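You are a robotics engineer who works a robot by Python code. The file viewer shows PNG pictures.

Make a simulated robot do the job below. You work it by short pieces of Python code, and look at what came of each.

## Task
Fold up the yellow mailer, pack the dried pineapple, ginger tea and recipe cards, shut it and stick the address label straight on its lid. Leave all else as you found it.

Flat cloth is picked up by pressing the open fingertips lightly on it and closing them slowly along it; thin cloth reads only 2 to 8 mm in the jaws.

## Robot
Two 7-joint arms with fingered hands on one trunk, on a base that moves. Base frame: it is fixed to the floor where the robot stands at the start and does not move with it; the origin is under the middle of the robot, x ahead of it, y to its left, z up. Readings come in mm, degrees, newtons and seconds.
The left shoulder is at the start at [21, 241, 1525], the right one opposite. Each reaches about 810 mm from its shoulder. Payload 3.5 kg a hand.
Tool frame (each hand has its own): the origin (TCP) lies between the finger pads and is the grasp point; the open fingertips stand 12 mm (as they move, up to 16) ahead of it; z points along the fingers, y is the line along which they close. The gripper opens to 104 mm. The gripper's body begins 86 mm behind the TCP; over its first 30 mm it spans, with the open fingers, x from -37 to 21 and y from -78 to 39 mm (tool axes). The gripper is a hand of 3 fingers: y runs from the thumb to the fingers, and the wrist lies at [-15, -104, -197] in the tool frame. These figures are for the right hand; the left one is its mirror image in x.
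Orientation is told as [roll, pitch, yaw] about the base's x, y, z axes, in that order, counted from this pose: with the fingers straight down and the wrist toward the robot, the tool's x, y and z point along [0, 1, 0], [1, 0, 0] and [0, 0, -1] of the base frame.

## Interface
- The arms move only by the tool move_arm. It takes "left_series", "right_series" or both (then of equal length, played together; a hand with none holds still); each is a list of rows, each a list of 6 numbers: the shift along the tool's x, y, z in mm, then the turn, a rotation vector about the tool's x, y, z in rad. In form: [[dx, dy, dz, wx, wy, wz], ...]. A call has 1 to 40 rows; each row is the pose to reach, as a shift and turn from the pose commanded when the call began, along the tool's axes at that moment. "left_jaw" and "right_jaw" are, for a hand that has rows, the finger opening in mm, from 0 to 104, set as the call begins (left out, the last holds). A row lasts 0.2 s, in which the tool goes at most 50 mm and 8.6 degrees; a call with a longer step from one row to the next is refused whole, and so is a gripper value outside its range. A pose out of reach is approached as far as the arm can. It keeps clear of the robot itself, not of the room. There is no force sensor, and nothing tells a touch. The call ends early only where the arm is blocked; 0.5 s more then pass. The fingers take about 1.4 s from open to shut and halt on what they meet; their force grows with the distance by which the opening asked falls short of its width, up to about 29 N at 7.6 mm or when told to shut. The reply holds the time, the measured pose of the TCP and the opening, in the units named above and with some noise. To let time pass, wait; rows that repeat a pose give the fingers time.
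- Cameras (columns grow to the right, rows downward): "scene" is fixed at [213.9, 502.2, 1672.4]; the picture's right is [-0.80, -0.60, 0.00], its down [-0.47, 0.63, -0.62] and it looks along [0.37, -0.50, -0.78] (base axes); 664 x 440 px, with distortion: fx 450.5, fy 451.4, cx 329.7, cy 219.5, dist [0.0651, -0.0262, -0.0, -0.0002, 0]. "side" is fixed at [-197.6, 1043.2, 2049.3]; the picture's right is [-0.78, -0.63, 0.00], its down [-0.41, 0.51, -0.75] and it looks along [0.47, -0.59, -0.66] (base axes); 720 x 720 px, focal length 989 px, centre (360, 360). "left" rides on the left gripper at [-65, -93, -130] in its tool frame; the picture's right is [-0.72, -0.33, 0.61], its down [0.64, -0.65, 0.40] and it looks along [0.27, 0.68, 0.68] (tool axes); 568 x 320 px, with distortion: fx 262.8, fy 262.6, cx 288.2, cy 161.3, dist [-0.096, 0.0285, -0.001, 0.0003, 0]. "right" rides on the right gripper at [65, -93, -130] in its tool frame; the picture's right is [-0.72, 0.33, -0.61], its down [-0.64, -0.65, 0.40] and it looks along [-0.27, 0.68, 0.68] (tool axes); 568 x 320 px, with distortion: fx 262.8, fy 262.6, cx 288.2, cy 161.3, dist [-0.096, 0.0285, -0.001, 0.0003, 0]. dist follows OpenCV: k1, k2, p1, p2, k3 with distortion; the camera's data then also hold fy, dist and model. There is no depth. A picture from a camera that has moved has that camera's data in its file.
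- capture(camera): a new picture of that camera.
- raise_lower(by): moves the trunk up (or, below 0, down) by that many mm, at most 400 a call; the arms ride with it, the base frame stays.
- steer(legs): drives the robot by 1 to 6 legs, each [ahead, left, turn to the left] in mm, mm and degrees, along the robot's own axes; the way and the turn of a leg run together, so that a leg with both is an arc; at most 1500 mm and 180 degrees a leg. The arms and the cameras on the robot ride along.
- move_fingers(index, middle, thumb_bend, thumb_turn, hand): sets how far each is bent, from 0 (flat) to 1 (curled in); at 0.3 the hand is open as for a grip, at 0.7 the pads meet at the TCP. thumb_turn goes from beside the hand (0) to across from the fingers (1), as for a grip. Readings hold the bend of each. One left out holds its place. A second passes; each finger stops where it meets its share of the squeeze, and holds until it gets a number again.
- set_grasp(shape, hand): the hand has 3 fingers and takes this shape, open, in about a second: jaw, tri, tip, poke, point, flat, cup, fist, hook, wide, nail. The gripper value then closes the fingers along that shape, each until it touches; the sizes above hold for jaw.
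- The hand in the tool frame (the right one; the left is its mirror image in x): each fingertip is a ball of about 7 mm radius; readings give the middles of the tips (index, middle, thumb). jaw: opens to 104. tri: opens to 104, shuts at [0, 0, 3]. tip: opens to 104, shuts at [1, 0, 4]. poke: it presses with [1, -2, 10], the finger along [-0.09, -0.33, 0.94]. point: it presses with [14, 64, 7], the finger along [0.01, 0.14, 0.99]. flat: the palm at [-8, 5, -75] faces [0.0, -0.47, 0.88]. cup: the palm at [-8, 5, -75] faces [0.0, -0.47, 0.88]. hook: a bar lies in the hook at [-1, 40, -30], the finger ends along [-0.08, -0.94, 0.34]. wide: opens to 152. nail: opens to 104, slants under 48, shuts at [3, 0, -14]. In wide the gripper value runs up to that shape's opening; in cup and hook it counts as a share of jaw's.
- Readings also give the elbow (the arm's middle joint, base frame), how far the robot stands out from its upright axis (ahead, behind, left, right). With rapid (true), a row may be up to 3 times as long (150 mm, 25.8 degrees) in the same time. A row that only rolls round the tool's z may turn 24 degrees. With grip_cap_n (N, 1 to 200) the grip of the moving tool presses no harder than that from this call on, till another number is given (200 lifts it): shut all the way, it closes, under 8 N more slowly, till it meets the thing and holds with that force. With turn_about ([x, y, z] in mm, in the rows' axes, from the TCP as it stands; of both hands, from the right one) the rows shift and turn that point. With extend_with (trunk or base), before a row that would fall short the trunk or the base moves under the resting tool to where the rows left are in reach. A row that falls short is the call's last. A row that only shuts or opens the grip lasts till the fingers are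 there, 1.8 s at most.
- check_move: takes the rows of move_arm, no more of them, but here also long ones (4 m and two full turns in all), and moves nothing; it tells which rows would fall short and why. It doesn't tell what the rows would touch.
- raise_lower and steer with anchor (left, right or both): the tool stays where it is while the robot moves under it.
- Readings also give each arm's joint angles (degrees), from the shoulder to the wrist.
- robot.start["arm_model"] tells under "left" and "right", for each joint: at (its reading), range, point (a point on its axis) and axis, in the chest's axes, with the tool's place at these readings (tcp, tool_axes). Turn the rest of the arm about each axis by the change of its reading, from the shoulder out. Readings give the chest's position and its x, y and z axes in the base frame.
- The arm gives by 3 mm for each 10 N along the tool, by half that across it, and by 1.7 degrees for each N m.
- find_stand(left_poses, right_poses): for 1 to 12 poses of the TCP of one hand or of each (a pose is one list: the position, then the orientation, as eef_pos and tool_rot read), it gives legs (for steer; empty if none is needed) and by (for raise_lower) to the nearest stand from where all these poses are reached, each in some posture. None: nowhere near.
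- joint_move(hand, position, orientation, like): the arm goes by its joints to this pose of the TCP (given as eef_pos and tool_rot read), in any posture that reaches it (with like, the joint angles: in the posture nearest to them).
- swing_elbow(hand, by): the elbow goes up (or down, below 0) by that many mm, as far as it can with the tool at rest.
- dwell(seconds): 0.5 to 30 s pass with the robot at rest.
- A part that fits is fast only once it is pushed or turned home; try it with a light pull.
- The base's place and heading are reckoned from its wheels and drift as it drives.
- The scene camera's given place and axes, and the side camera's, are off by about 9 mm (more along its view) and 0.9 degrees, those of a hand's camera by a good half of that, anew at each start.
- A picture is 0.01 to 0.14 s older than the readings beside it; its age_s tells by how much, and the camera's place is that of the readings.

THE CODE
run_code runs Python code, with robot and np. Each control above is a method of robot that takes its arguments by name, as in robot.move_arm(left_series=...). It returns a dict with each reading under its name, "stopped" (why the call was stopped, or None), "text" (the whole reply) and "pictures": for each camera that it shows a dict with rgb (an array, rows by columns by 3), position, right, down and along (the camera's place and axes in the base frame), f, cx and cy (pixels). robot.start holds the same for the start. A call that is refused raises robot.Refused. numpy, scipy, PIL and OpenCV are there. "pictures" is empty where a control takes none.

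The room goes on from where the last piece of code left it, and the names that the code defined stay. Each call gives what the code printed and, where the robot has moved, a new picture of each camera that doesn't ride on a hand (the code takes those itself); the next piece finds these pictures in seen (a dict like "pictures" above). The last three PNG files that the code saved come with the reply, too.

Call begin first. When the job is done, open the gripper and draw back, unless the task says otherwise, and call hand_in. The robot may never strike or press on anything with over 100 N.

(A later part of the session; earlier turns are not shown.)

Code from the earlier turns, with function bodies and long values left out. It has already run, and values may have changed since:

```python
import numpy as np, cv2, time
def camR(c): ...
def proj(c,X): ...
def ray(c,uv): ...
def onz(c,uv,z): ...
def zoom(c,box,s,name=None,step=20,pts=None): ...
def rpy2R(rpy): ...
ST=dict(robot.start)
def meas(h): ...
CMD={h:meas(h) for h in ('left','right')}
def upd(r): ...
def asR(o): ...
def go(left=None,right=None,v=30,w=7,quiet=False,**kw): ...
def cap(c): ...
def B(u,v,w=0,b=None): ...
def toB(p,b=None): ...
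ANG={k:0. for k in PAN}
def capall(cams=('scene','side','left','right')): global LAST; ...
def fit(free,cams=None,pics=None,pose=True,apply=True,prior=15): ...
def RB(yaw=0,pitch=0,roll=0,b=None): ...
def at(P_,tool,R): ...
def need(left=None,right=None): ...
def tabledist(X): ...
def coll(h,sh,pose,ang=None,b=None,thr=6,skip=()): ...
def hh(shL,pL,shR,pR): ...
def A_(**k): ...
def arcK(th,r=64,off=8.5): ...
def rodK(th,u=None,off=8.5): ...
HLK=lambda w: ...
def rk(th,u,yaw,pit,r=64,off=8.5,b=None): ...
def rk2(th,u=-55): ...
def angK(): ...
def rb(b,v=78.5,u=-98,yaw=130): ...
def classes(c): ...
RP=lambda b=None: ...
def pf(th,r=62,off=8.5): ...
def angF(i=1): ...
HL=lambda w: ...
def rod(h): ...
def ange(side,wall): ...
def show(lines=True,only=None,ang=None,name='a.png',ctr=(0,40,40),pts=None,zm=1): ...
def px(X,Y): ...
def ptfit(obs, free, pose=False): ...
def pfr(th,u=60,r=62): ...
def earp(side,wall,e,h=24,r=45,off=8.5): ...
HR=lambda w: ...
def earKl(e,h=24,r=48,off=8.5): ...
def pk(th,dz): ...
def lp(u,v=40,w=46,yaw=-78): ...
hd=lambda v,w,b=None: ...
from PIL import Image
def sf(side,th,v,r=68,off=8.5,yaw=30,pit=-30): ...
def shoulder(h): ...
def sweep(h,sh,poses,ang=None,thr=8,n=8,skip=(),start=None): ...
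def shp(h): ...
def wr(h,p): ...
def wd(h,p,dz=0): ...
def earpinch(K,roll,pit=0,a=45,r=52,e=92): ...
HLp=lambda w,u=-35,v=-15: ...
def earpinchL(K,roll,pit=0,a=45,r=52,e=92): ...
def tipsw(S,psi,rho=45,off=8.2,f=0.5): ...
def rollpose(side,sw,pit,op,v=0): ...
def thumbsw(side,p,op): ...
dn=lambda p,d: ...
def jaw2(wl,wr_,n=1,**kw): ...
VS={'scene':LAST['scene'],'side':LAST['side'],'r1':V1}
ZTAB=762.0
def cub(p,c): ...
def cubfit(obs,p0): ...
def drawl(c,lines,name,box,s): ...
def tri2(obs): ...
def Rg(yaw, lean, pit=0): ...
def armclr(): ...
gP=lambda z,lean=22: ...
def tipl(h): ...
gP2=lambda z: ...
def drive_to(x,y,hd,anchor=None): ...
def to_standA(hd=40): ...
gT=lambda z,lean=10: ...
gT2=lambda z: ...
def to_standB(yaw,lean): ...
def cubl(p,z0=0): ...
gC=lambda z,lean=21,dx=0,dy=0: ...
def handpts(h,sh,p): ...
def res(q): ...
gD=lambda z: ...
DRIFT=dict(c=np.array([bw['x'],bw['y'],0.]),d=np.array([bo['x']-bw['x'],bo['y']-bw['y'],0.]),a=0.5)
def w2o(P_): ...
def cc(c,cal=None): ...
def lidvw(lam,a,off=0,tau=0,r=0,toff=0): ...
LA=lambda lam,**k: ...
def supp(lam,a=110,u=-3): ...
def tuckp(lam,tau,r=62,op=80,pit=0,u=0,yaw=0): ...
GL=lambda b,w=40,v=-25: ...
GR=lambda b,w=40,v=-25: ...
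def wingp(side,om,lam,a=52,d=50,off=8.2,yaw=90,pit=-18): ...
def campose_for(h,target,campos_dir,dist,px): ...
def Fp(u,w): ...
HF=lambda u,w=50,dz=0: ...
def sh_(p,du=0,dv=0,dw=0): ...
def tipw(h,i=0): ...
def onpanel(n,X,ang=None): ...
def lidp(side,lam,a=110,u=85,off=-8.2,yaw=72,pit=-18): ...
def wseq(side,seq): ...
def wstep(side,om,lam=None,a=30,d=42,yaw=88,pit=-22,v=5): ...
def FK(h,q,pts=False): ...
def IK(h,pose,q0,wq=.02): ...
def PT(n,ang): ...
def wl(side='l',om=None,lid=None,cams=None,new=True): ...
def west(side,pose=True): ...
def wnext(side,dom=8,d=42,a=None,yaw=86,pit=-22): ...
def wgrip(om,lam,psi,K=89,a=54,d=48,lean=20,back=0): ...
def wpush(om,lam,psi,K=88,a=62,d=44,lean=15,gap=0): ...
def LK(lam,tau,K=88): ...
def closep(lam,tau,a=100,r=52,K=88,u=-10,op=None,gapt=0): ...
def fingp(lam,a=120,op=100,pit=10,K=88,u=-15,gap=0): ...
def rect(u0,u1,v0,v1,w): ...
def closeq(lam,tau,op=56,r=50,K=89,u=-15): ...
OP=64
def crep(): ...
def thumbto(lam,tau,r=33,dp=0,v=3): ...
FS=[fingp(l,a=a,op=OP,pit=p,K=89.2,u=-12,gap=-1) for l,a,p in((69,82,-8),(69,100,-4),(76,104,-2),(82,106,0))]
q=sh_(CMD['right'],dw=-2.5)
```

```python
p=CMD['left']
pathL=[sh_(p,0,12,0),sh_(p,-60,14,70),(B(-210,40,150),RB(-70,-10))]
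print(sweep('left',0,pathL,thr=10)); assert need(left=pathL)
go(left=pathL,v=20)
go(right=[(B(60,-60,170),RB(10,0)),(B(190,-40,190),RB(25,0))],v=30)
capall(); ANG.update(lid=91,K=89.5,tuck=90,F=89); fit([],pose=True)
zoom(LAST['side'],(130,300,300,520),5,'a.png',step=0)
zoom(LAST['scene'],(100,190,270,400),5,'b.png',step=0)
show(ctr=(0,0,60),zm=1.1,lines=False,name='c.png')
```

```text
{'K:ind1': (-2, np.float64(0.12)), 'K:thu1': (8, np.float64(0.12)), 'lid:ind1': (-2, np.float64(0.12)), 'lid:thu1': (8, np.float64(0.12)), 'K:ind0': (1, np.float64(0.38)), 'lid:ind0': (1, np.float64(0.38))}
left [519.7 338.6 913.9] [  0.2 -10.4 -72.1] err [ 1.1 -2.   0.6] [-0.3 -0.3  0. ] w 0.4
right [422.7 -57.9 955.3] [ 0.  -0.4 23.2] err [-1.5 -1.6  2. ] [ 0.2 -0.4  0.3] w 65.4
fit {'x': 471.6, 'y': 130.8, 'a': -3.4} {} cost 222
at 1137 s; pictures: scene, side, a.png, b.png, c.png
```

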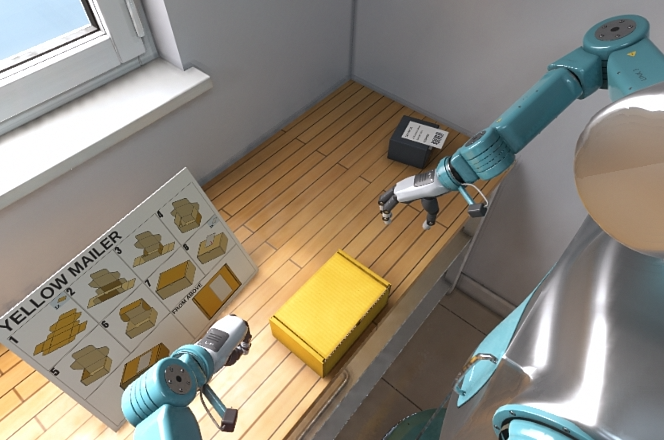

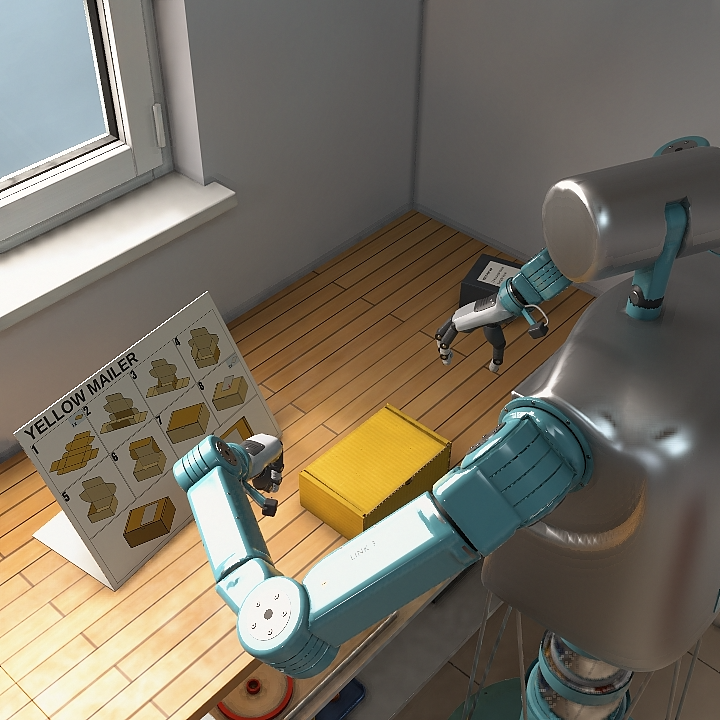

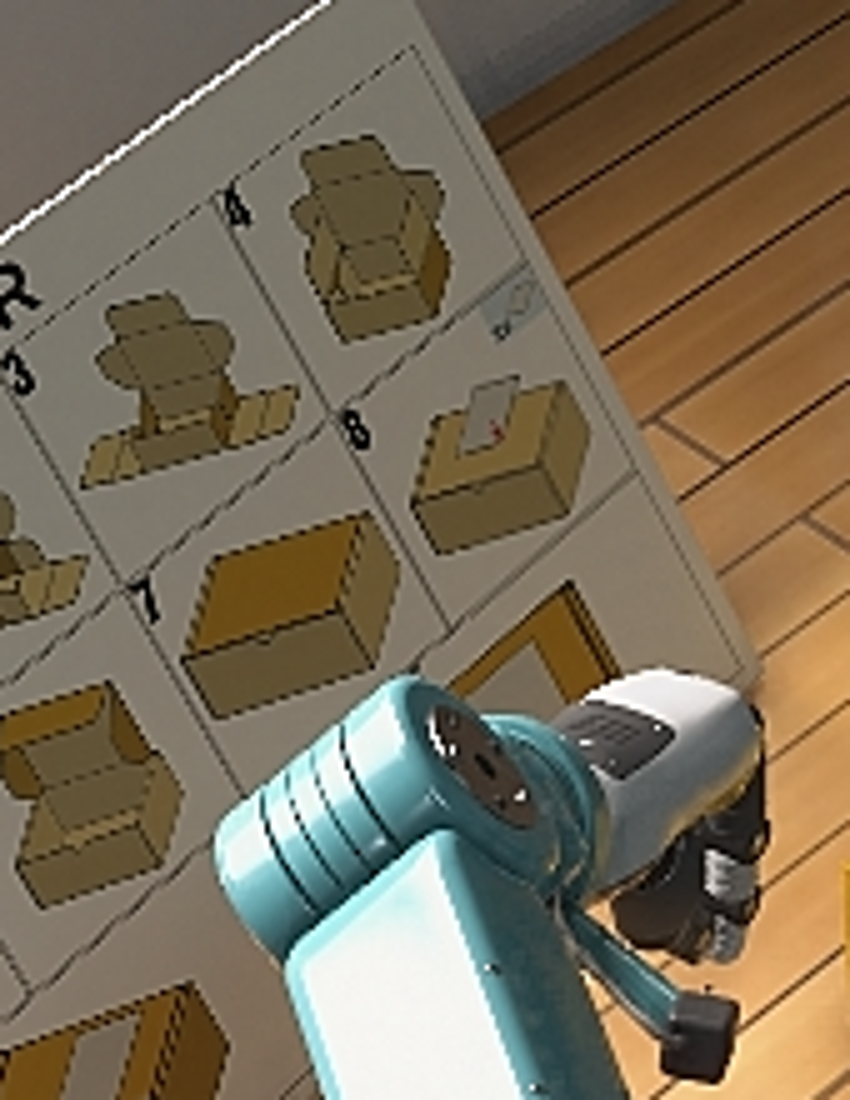

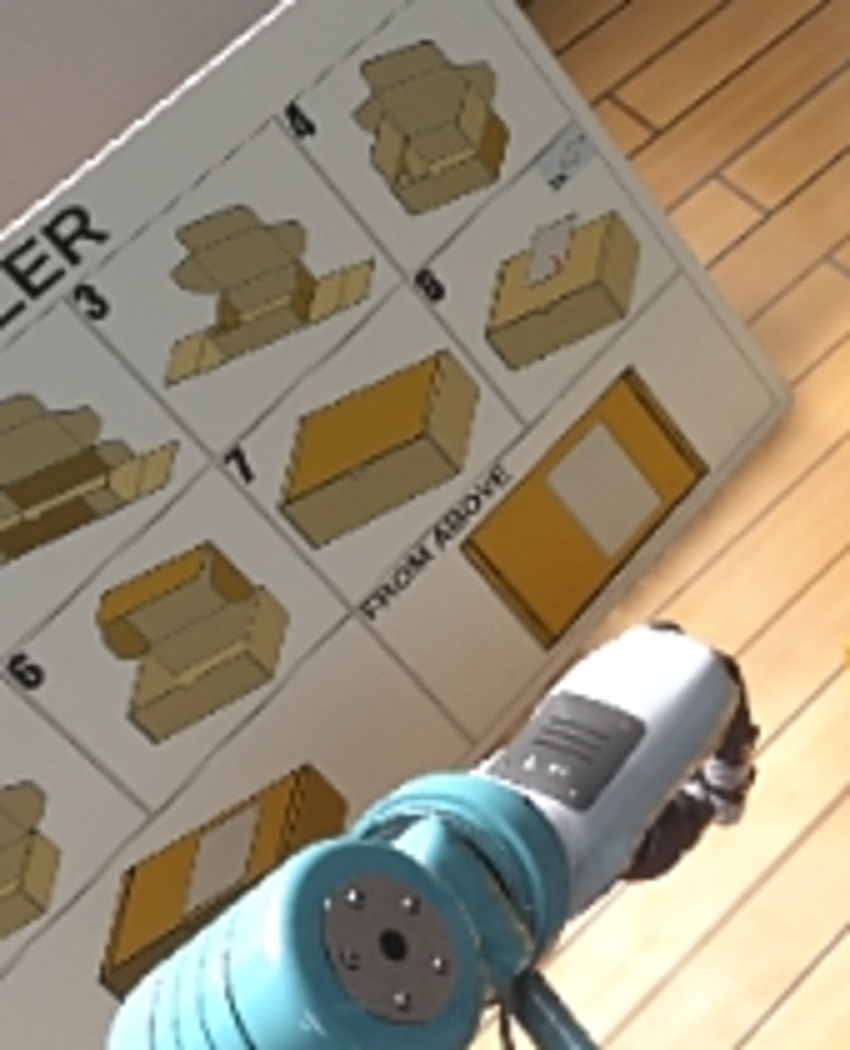

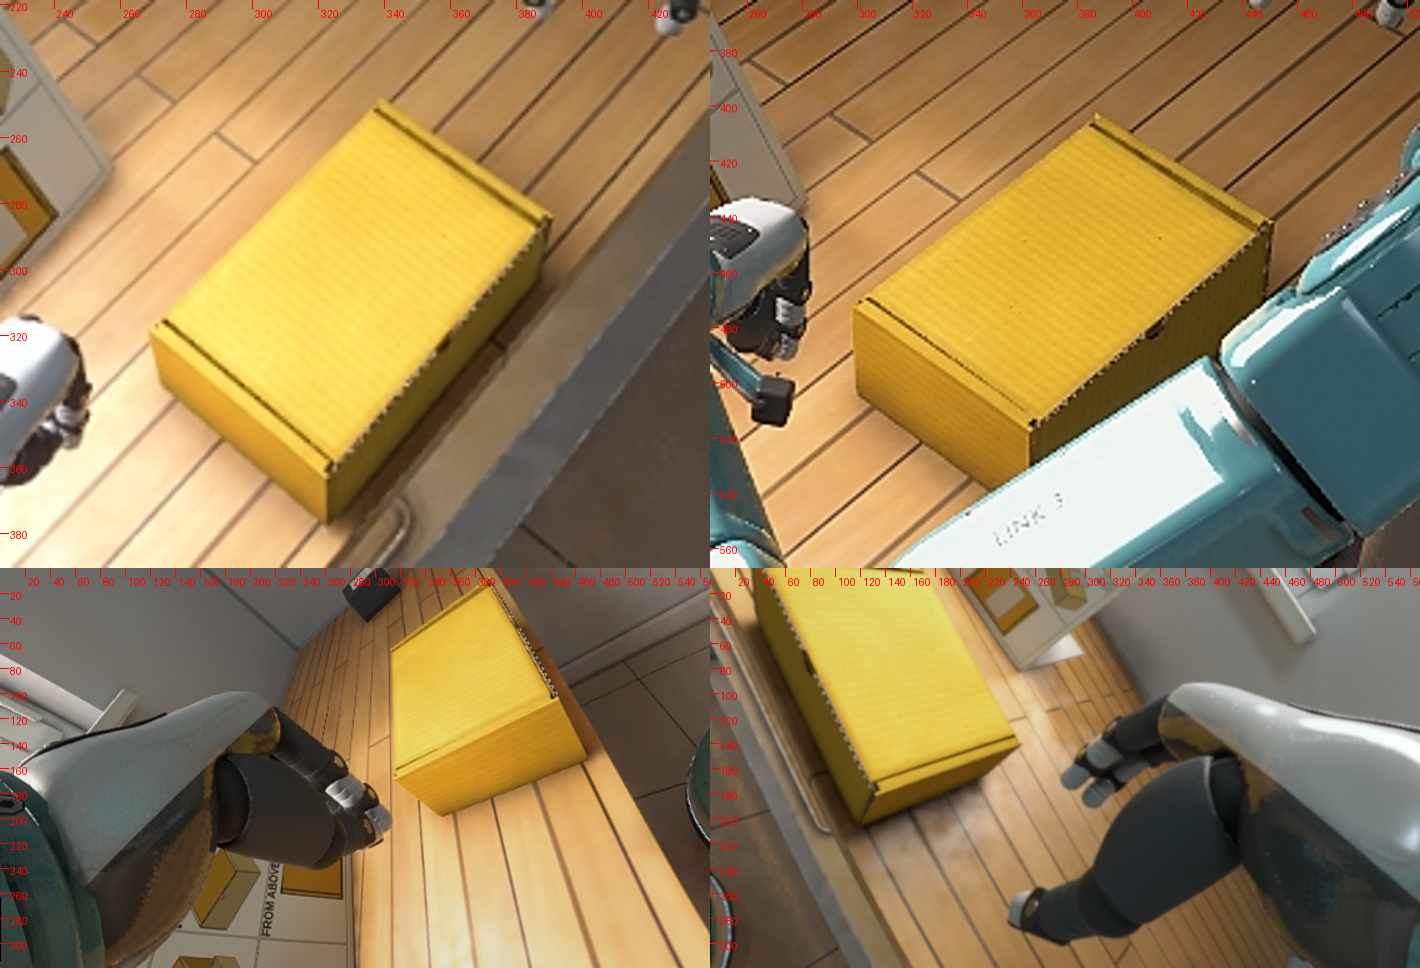

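```python
def camrel(h):
    c=cc(LAST[h]); p,R=meas(h); R=asR(R); return R.T@(np.array(c['position'])-p), R.T@camR(c).T
CR={h:camrel(h) for h in('left','right')}
def aim(h,T,R,uv,dist):
    t,Rc=CR[h]; d=np.array([(uv[0]-288.2)/262.8,(uv[1]-161.3)/262.6,1]); d/=np.linalg.norm(d)
    return (np.array(T,float)-R@(t+Rc@d*dist),R)
c=cc(LAST['scene']); 
# card plane: through its bottom edge, leaning back
uv_s=np.array([100+590/5,190+505/5]); 
print(onz(c,uv_s[None],ZTAB+45))
T=np.array([700,195,810.])
q=aim('left',T,RB(-12,-25),(400,110),250); X,r,l=handpts('left',0,q); print(np.round(q[0]),(X[:,0]+r).max(),(X[:,2]-r).min(),sweep('left',0,[q],thr=30),need(left=q))
```

```text
[[695.674563   243.50691268 807.        ]]
[656. 312. 841.] 688.3969035107729 827.5901148713391 {} True
at 1139 s; pictures: scene, side
```

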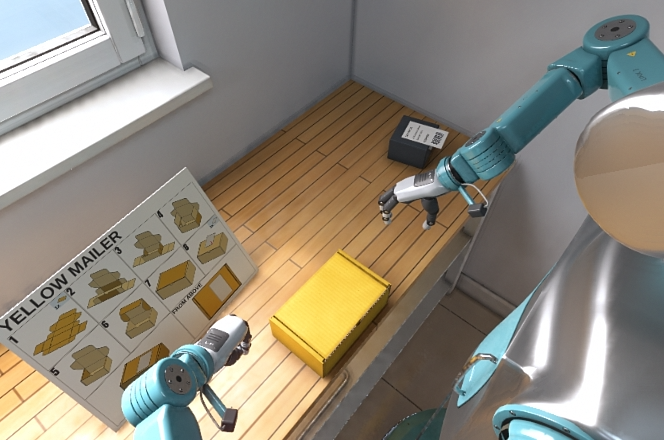

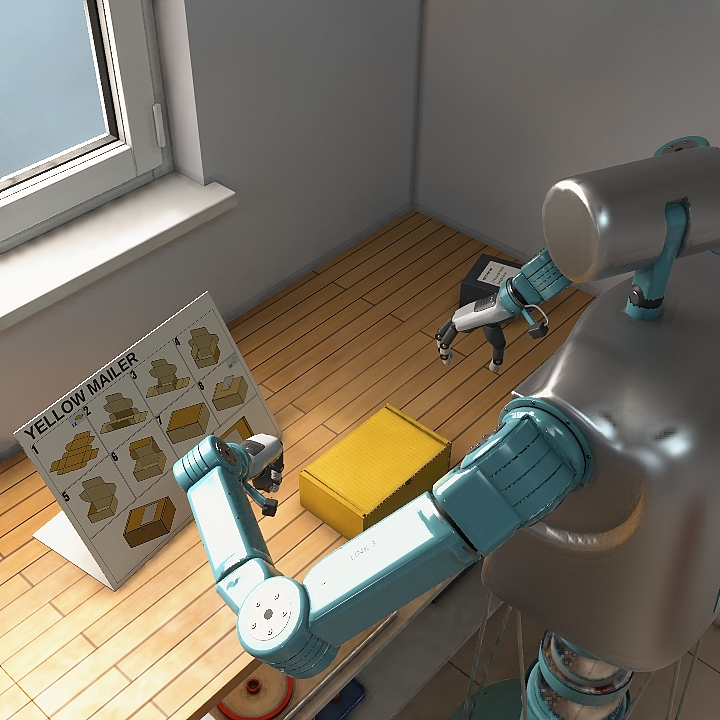

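```python
T=np.array([700,235,812.])
q=aim('left',T,RB(-12,-20),(385,105),295); X,r,l=handpts('left',0,q); print(np.round(q[0]),(X[:,0]+r).max(),(X[:,2]-r).min(),sweep('left',0,[q],thr=30))
assert (X[:,0]+r).max()<668 and need(left=q)
go(left=q,v=25); upd(robot.dwell(seconds=0.5)); CARD=[cap('left') for i in range(4)]
img=np.mean([c['rgb'].astype(float) for c in CARD],0).astype(np.uint8)
zoom(img,(290,0,490,200),5.5,'a.png',step=10); Image.fromarray(img).resize((1136,640)).save('b.png')
```

```text
[615. 363. 862.] 650.9159759972408 849.1887271374485 {}
left [615.9 362.2 862.4] [ -0.6 -19.9 -15. ] err [ 0.9 -0.3 -0. ] [-0.5  0.2  0.2] w 0.4
at 1145 s; pictures: scene, side, a.png, b.png
```

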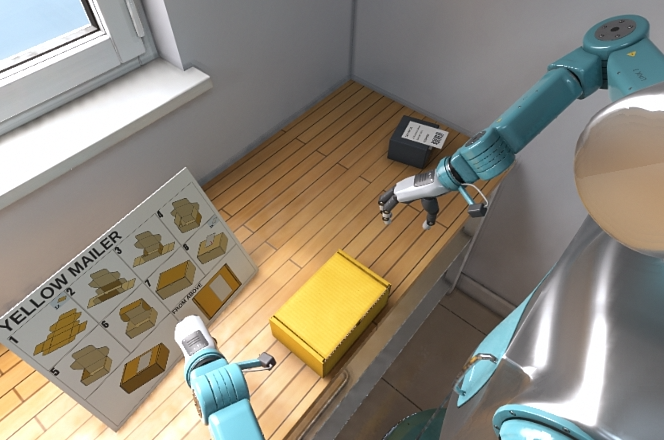

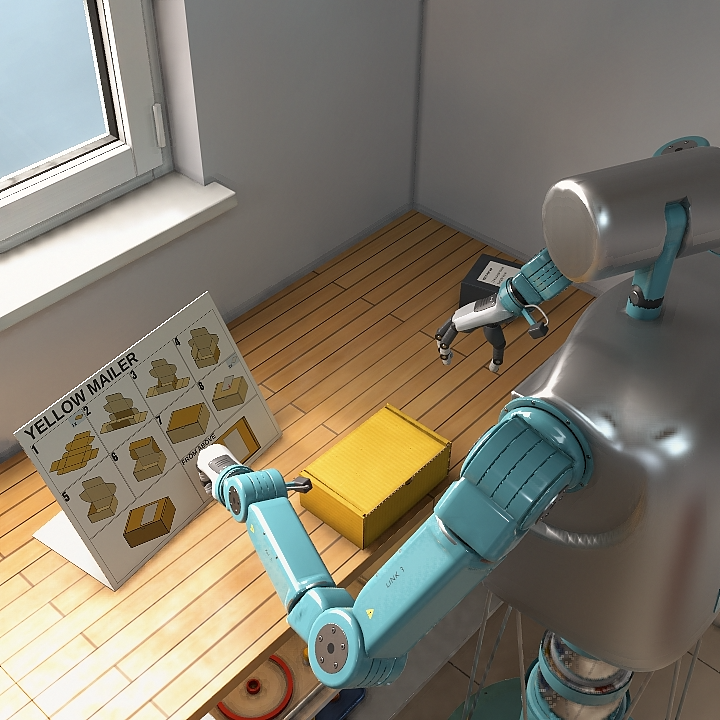

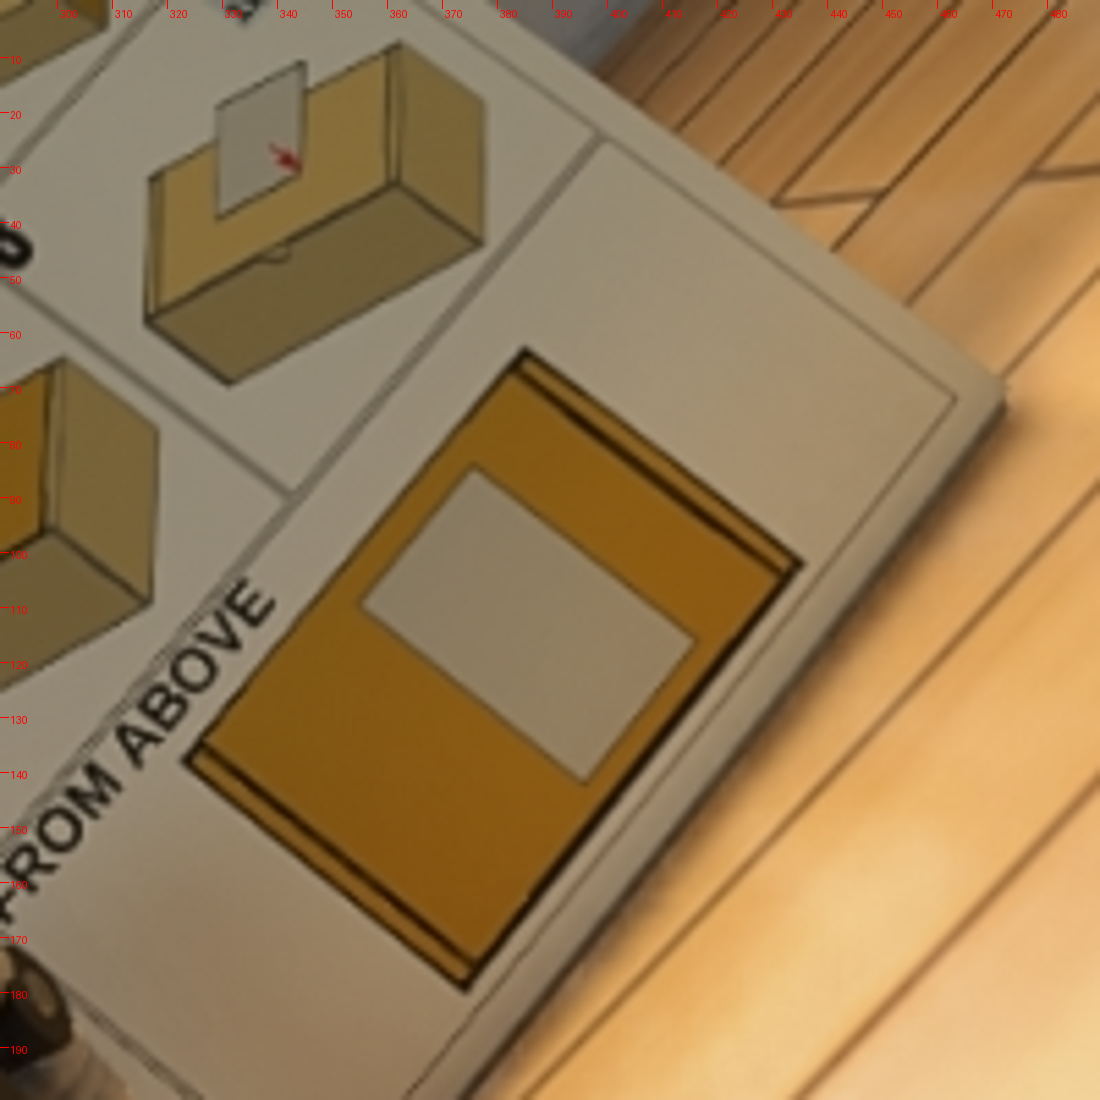

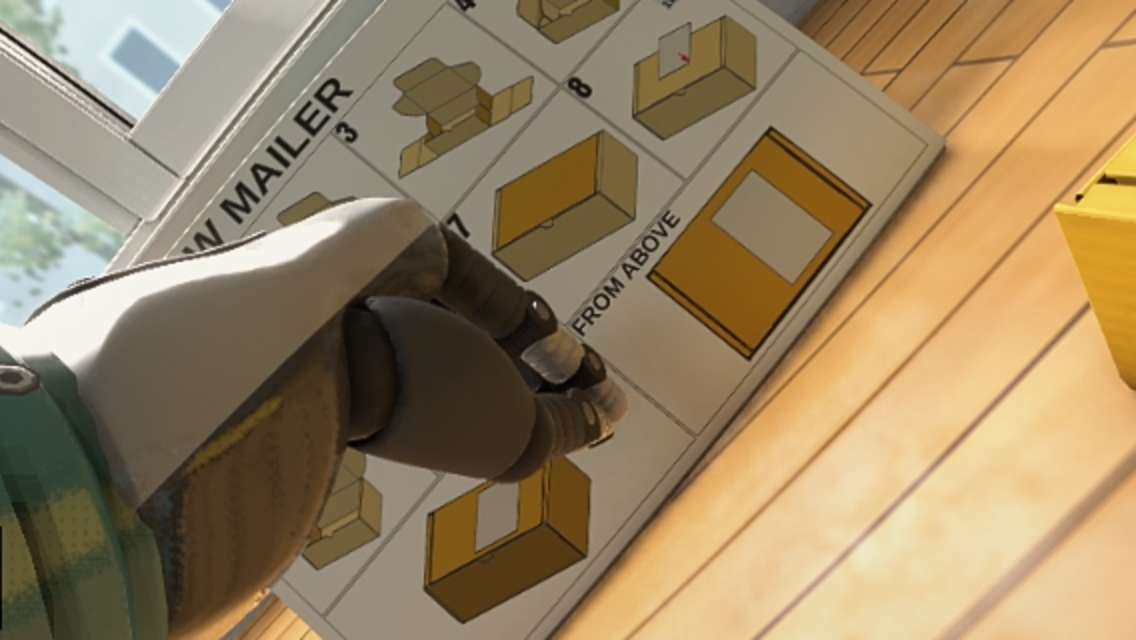

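```python
c=cc(CARD[0])
def und(c,uv):
    d=ray(c,np.array(uv,float))@camR(c).T; return d[:,:2]/d[:,2:]
zz=lambda P:np.array(P,float)/5.5+np.array([290,0])-.5
bx=zz([(183,762),(525,349),(803,563),(467,992)]); lb=zz([(360,605),(474,463),(697,641),(583,786)])
H=cv2.getPerspectiveTransform(und(c,bx).astype(np.float32),np.float32([(-112.5,72),(112.5,72),(112.5,-72),(-112.5,-72)]))
Lc=cv2.perspectiveTransform(und(c,lb)[None].astype(np.float32),H)[0]; print(np.round(Lc,1),Lc.mean(0))
print(VS.keys())
Image.fromarray(VS['r4']['rgb']).resize((1136,640),Image.BICUBIC).save('a.png')
zoom(VS['side'],(440,235,560,335),9,'b.png',step=10)
zoom(LAST['scene'],(375,100,465,180),11,'c.png',step=10)
```

```text
[[-17.6  57.4]
 [ 59.3  58.3]
 [ 57.9 -57.4]
 [-19.  -57.4]] [20.157187    0.23679447]
dict_keys(['scene', 'side', 'r1', 'r3', 'r4'])
at 1145 s; pictures: a.png, b.png, c.png
```

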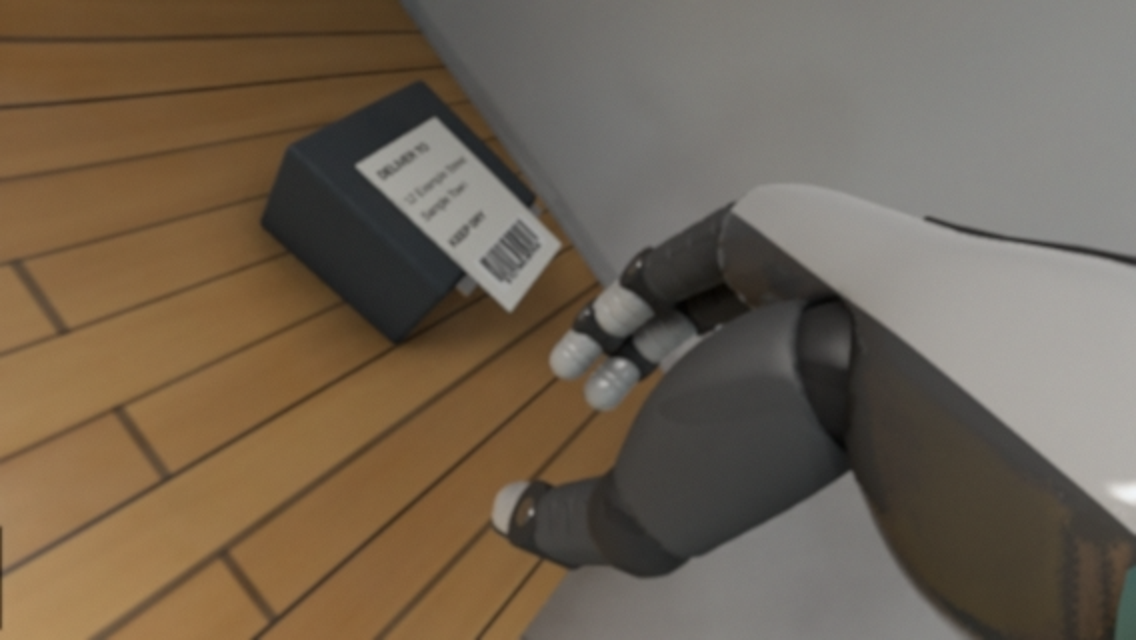

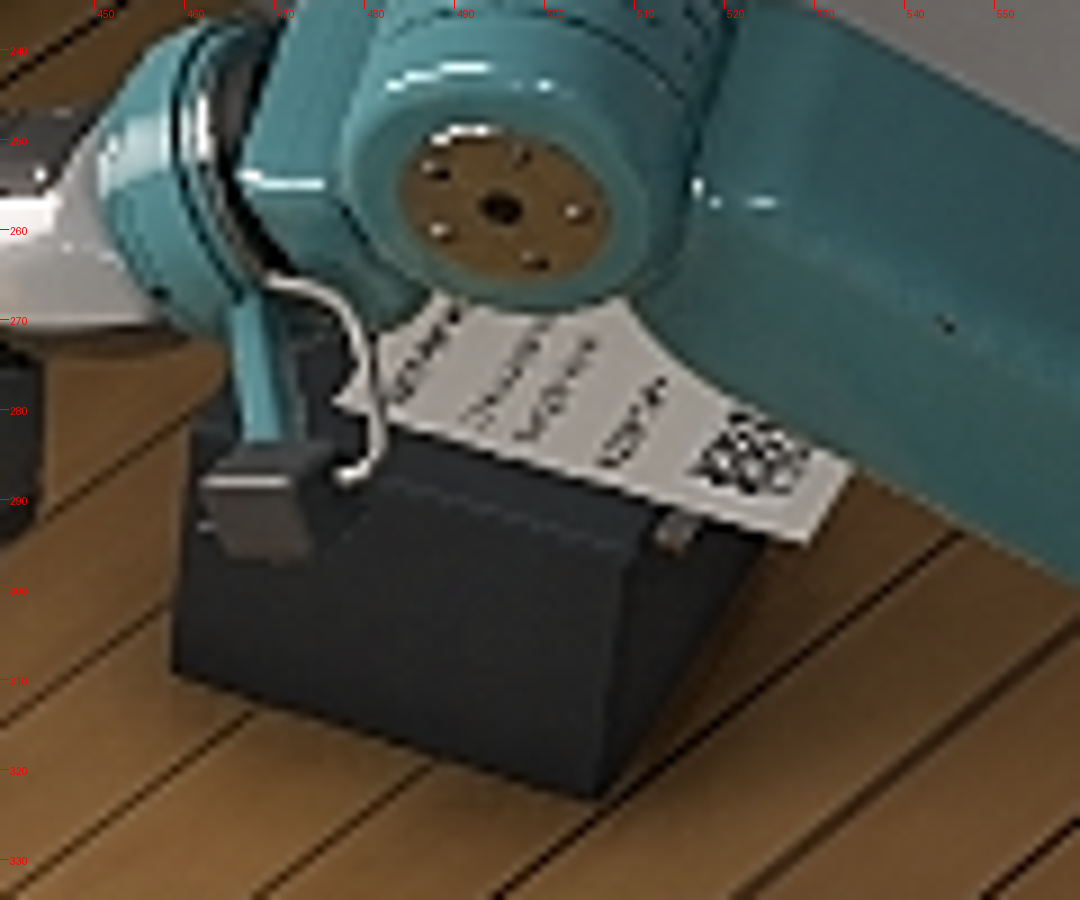

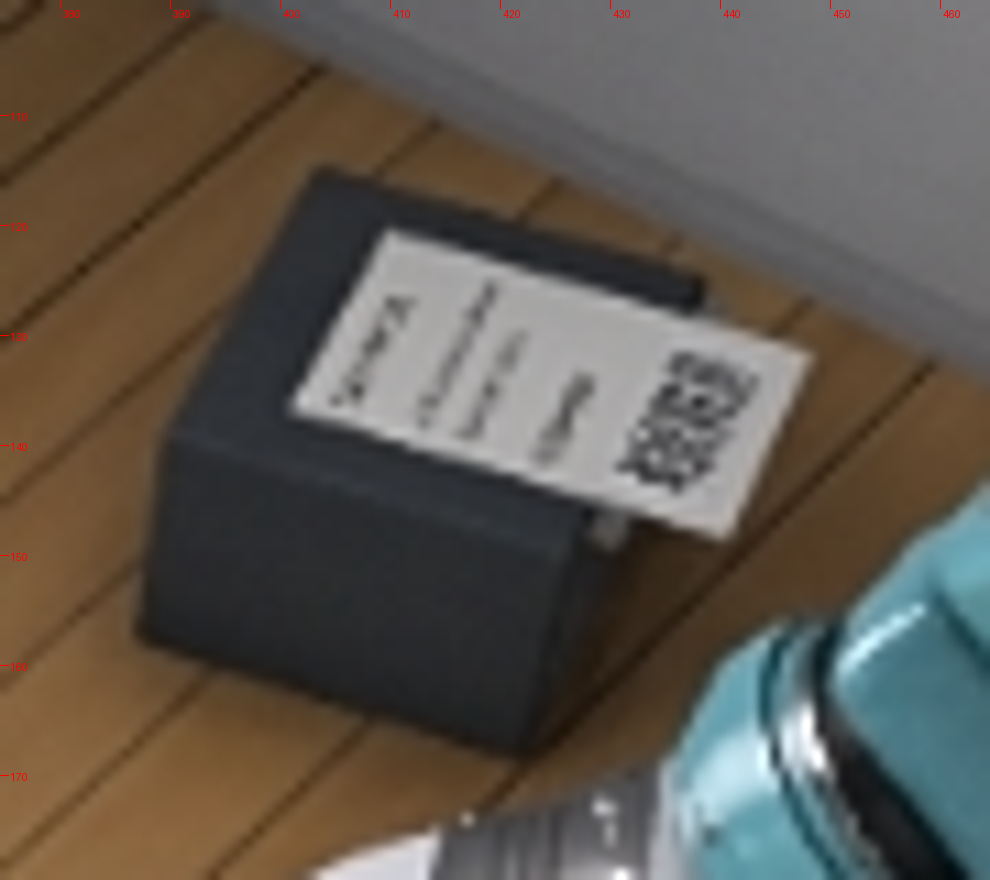

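```python
print(DRIFT)
go(left=[(np.array([520,380,930.]),RB(-25,-15)),(np.array([440,400,990.]),RB(-35,-10))],right=[CMD['right'],(np.array([400,-40,990.]),RB(20,0))],v=30)
upd(robot.dwell(seconds=0.5))
def avg(cam,n=4):
    cs=[cap(cam) for i in range(n)]; c=dict(cs[-1]); c['rgb']=np.mean([x['rgb'].astype(float) for x in cs],0).round().astype(np.uint8); return c
LV={k:avg(k) for k in('scene','side')}
zoom(LV['side'],(440,235,560,335),9,'b.png',step=10)
zoom(LV['scene'],(375,100,465,180),11,'c.png',step=10)
```

```text
{'c': array([491.47320454, 125.65948513,   0.        ]), 'd': array([-0.40600151,  3.85010218,  0.        ]), 'a': 0.5}
left [439.3 399.2 988.6] [ -0.1 -10.  -38.3] err [-0.7 -0.8 -1.4] [-0.1  0.1  0.1] w 0.4
right [402.2 -40.6 989.4] [ 0.   0.2 16.9] err [ 2.2 -0.6 -0.6] [-0.1  0.2  0.3] w 65.4
at 1151 s; pictures: scene, side, b.png, c.png
```

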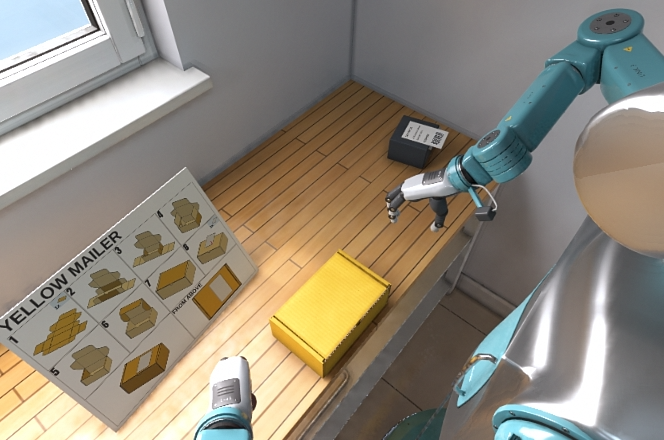

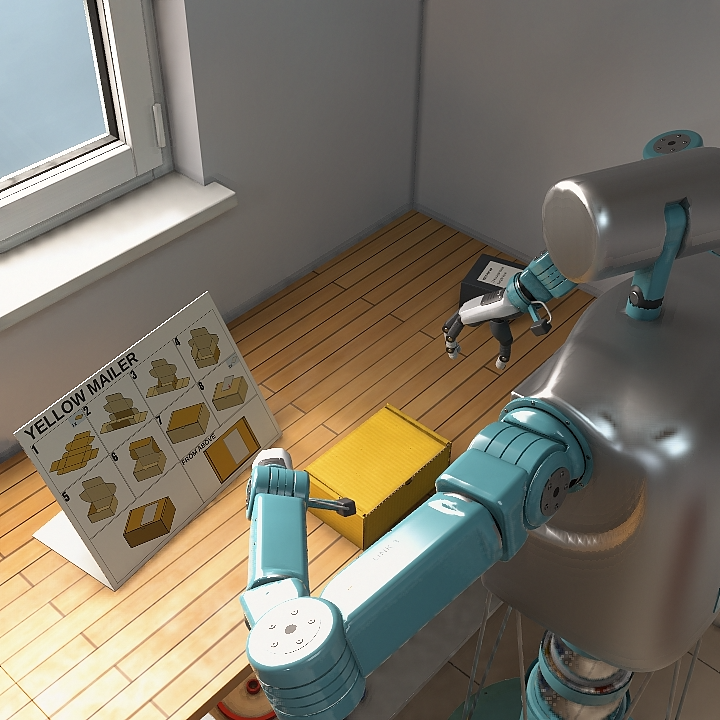

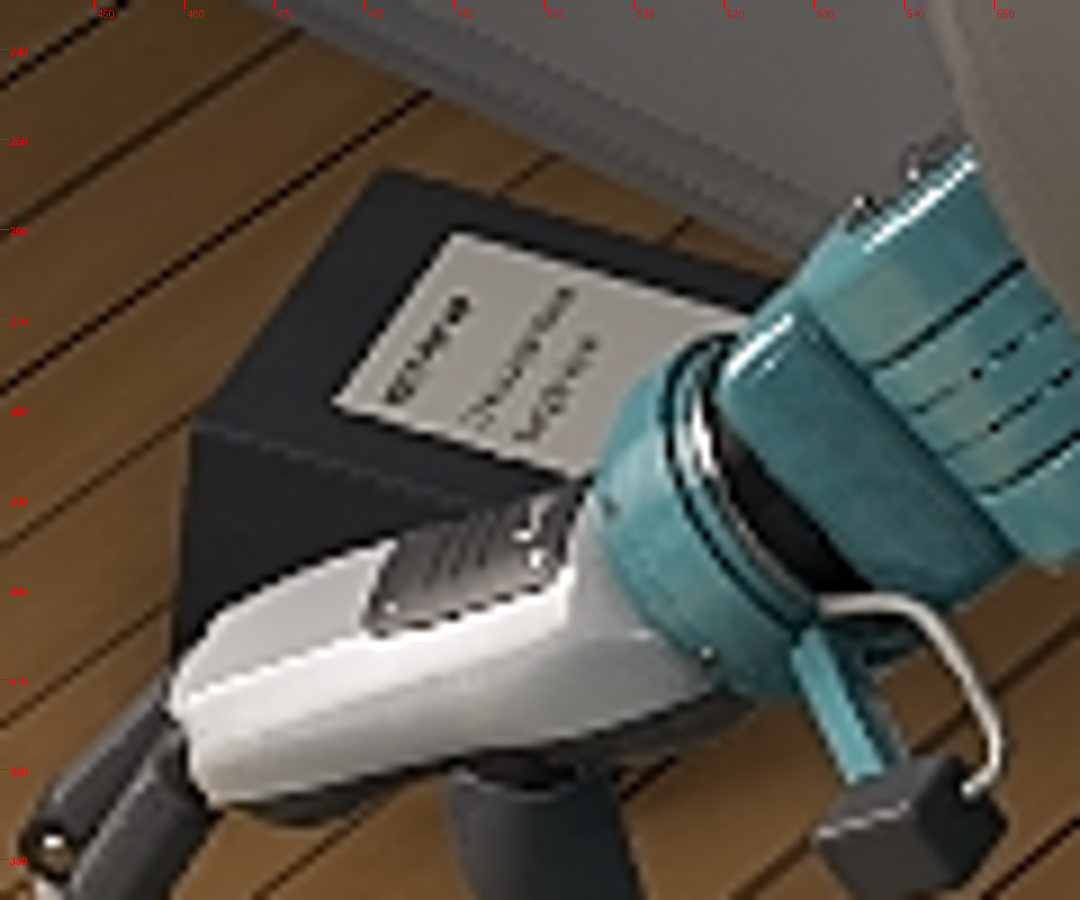

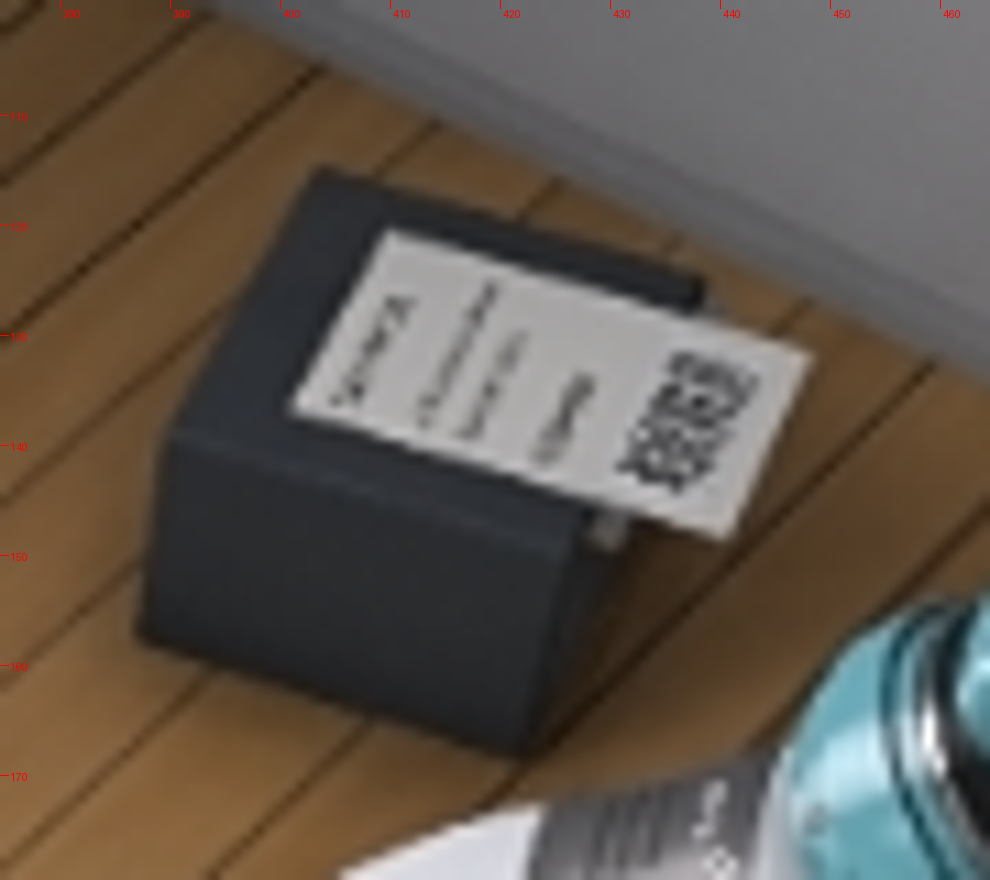

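```python
def zc(P,s,o): return np.array(P,float)/s+np.array(o)-.5
def oldc(c):
    o=dict(cc(c)); o['position'],Rz=w2o(o['position'])
    for k in('right','down','along'): o[k]=Rz@np.array(o[k])
    return o
OB=[(cc(LV['scene']),zc([(290,412),(388,229),(813,356),(727,541)],11,(375,100))),
    (cc(LV['side']),zc([(331,403),(455,232),(855,465),(808,545)],9,(440,235))),
    (oldc(VS['r4']),zc([(356,166),(435,117),(563,245),(511,311)],2,(0,0)))]
LC=np.array([tri2([(c,uv[i]) for c,uv in OB]) for i in range(4)]); print(np.round(LC,1))
print([np.round(np.linalg.norm(LC[i]-LC[(i+1)%4]),1) for i in range(4)])
for c,uv in OB: print(np.round(proj(c,LC)-uv,1).tolist())
d=(LC[0]+LC[1]-LC[2]-LC[3])/2; print('heading',np.degrees(np.arctan2(d[1],d[0])),'slope',np.degrees(np.arcsin(d[2]/np.linalg.norm(d))))
print(ST['trunk travel left (down, up)'],ST['robot x, y, heading'])
```

```text
[[ 623.  -398.4  838.7]
 [ 639.5 -474.8  837.6]
 [ 526.1 -482.5  838.6]
 [ 512.6 -424.2  836.8]]
[np.float64(78.2), np.float64(113.7), np.float64(59.8), np.float64(113.3)]
[[0.1, -0.2], [0.0, 0.2], [-1.9, 2.8], [0.1, -0.2]]
[[0.3, 0.2], [0.1, 0.1], [4.0, -7.5], [-0.1, 0.0]]
[[-0.9, -0.7], [0.1, -0.9], [-5.2, 4.2], [-0.2, 0.1]]
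heading 8.531219412996347 slope 0.23046679405053427
[-360.0, 394.0] [42.0, 139.8, -2.0]
at 1151 s; pictures: none, as the robot has not moved
```

```python
LAB=dict(N=np.array([520.9,-462.4,837.8]),h=12.7)
def labp(back=0,dz=0,phi=15,ins=11,L=None):
    L=L or LAB; e=np.array([np.cos(np.radians(L['h'])),np.sin(np.radians(L['h'])),0])
    return at(L['N']+e*(ins-back)+[0,0,dz],np.array([0,0,3.5]),rpy2R([0,-90+phi,L['h']]))
G=labp(); print(np.round(G[1],2))
X,r,l=handpts('right',30,G); print('table',round((tabledist(X)-r).min(),1),l[(tabledist(X)-r).argmin()],'wrist',wr('right',G))
def simstand(bx,by,cz):
    st=dict(ST); return st
def IKat(h,pose,q0,base,cz):
    sv=(ST['chest position'],ST['chest axes']); b0=ST['robot x, y, heading']
    c=np.array(sv[0])+[base[0]-b0[0],base[1]-b0[1],0]; c[0]+=-(cz-c[2])*.2; c[2]=cz
    ST['chest position']=c
    try:
        q,e=IK(h,pose,np.array(q0,float)); Ps=FK(h,q,True)[2]
    finally: ST['chest position']=sv[0]
    return np.round(q),round(e,1),'elbow',np.round(Ps[3]),'wrist',np.round(Ps[5])
print(ST['right_joint angles'])
for base in((0,-45),(-40,-100)):
  for cz in(1180,1240):
    for q0 in([10,15,0,70,0,30,0],[20,30,-40,70,30,30,20]):
        print(base,cz,IKat('right',G,q0,base,cz))
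print(robot.find_stand(right_poses=[[*map(float,labp(b)[0]),0,-75,12.7] for b in(0,60)])['text'][:400])
```

```text
[[-0.22  0.25  0.94]
 [ 0.98  0.06  0.21]
 [-0.    0.97 -0.26]]
table -13.9 wristT wrist [ 319.73998437 -523.1095528   789.23693261]
[95.6, 57.4, -112.0, 143.8, 35.3, -67.4, 81.0]
(0, -45) 1180 (array([ 5., 33., -5., 64.,  5., 52., 30.]), np.float64(0.0), 'elbow', array([  84., -452.,  923.]), 'wrist', array([ 319., -523.,  789.]))
(0, -45) 1180 (array([  9.,  43., -26.,  64.,  32.,  56.,  16.]), np.float64(0.0), 'elbow', array([  95., -490.,  952.]), 'wrist', array([ 319., -523.,  789.]))
(0, -45) 1240 (array([20., 26., -8., 32., -1., 70., 30.]), np.float64(0.0), 'elbow', array([ 144., -423.,  982.]), 'wrist', array([ 319., -523.,  789.]))
(0, -45) 1240 (array([ 23.,  33., -36.,  32.,  28.,  72.,  22.]), np.float64(0.0), 'elbow', array([ 149., -443.,  996.]), 'wrist', array([ 319., -523.,  789.]))
(-40, -100) 1180 (array([11., 27., -8., 64.,  4., 47., 25.]), np.float64(0.0), 'elbow', array([  71., -479.,  911.]), 'wrist', array([ 319., -523.,  789.]))
(-40, -100) 1180 (array([ 14.,  36., -28.,  64.,  30.,  50.,  11.]), np.float64(0.0), 'elbow', array([  81., -517.,  935.]), 'wrist', array([ 319., -523.,  789.]))
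(-40, -100) 1240 (array([ 25.,  20., -10.,  31.,  -3.,  66.,  26.]), np.float64(0.0), 'elbow', array([ 128., -449.,  979.]), 'wrist', array([ 319., -523.,  789.]))
(-40, -100) 1240 (array([ 28.,  26., -37.,  31.,  27.,  68.,  18.]), np.float64(0.0), 'elbow', array([ 133., -469.,  991.]), 'wrist', array([ 319., -523.,  789.]))
legs: []
by: -300.0
at 1153 s; pictures: scene, side
```

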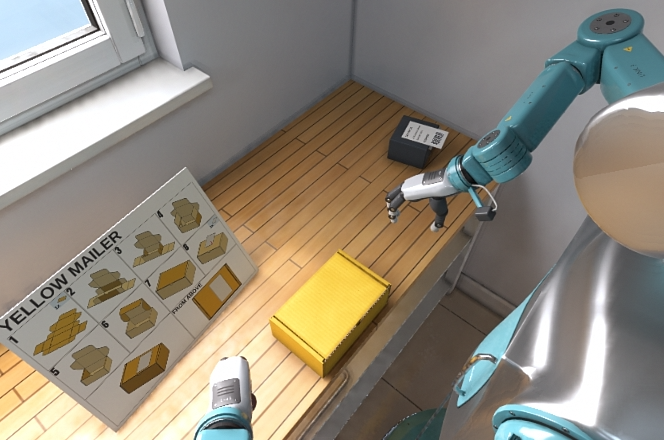

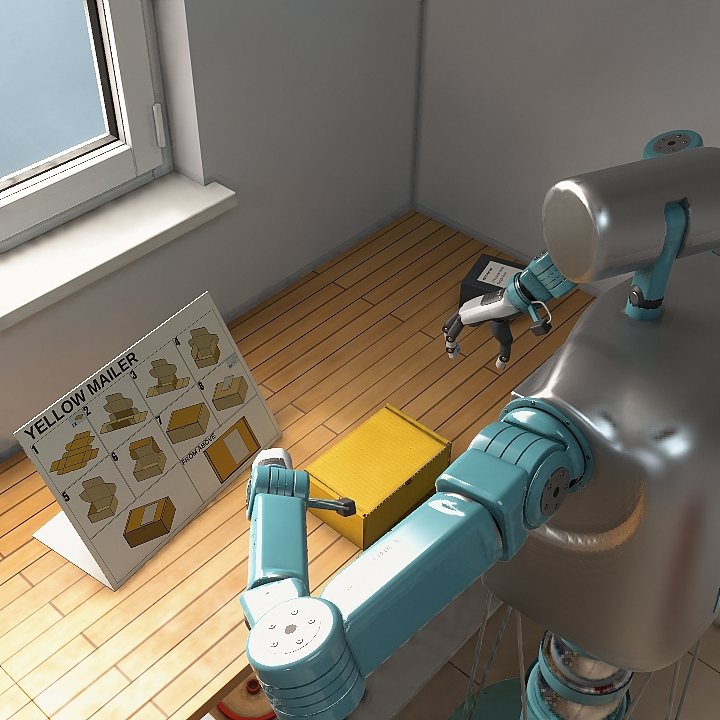

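```python
def labp(back=0,dz=0,phi=26,ins=11,hd=0,L=None):
    L=L or LAB; e=np.array([np.cos(np.radians(L['h'])),np.sin(np.radians(L['h'])),0]); f=np.array([np.cos(np.radians(hd)),np.sin(np.radians(hd)),0])
    return at(L['N']+e*ins-f*back+[0,0,dz],np.array([0,0,3.5]),rpy2R([0,-90+phi,hd]))
for phi in(22,26):
    G=labp(phi=phi); X,r,l=handpts('right',30,G); D=tabledist(X)-r; print(phi,'table',round(D.min(),1),l[D.argmin()],'wrist',np.round(wr('right',G)))
G=labp(phi=24)
for cz in(1180,1220): print(IKat('right',G,[10,20,-10,70,10,30,10],(0,-45),cz),IKat('right',labp(70,80,24),[10,20,-10,70,10,30,10],(0,-45),cz))
PRt=B(20,-46,110); PLt=B(20,45,95)
for hd in(-16,):
  for ly in(-45,-80):
    print(robot.find_stand(right_poses=[[*map(float,PRt),0,-62,hd],[*map(float,PRt+[-40,10,-5]),0,-62,hd]],left_poses=[[*map(float,PLt),0,0,ly]])['text'][:300])
```

```text
22 table 11.7 camT wrist [ 307. -475.  816.]
26 table 23.5 camT wrist [ 306. -475.  832.]
(array([-4., 28.,  2., 85., 15., 27., 14.]), np.float64(0.0), 'elbow', array([  43., -432.,  911.]), 'wrist', array([ 306., -475.,  824.])) (array([-23.,  29.,  15., 112.,  16.,  15.,  17.]), np.float64(0.0), 'elbow', array([ -40., -440.,  934.]), 'wrist', array([ 236., -475.,  904.]))
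(array([ 1., 26., -2., 72., 14., 35., 14.]), np.float64(0.0), 'elbow', array([  59., -425.,  947.]), 'wrist', array([ 306., -475.,  824.])) (array([-19.,  28.,  11., 103.,  15.,  21.,  15.]), np.float64(0.0), 'elbow', array([ -34., -435.,  966.]), 'wrist', array([ 236., -475.,  904.]))
legs: [[-75.0, 0.0, 0.0]]
by: -100.0
legs: [[0.0, 75.0, 0.0], [0.0, 0.0, -15.0]]
by: 0.0
at 1155 s; pictures: scene, side
```

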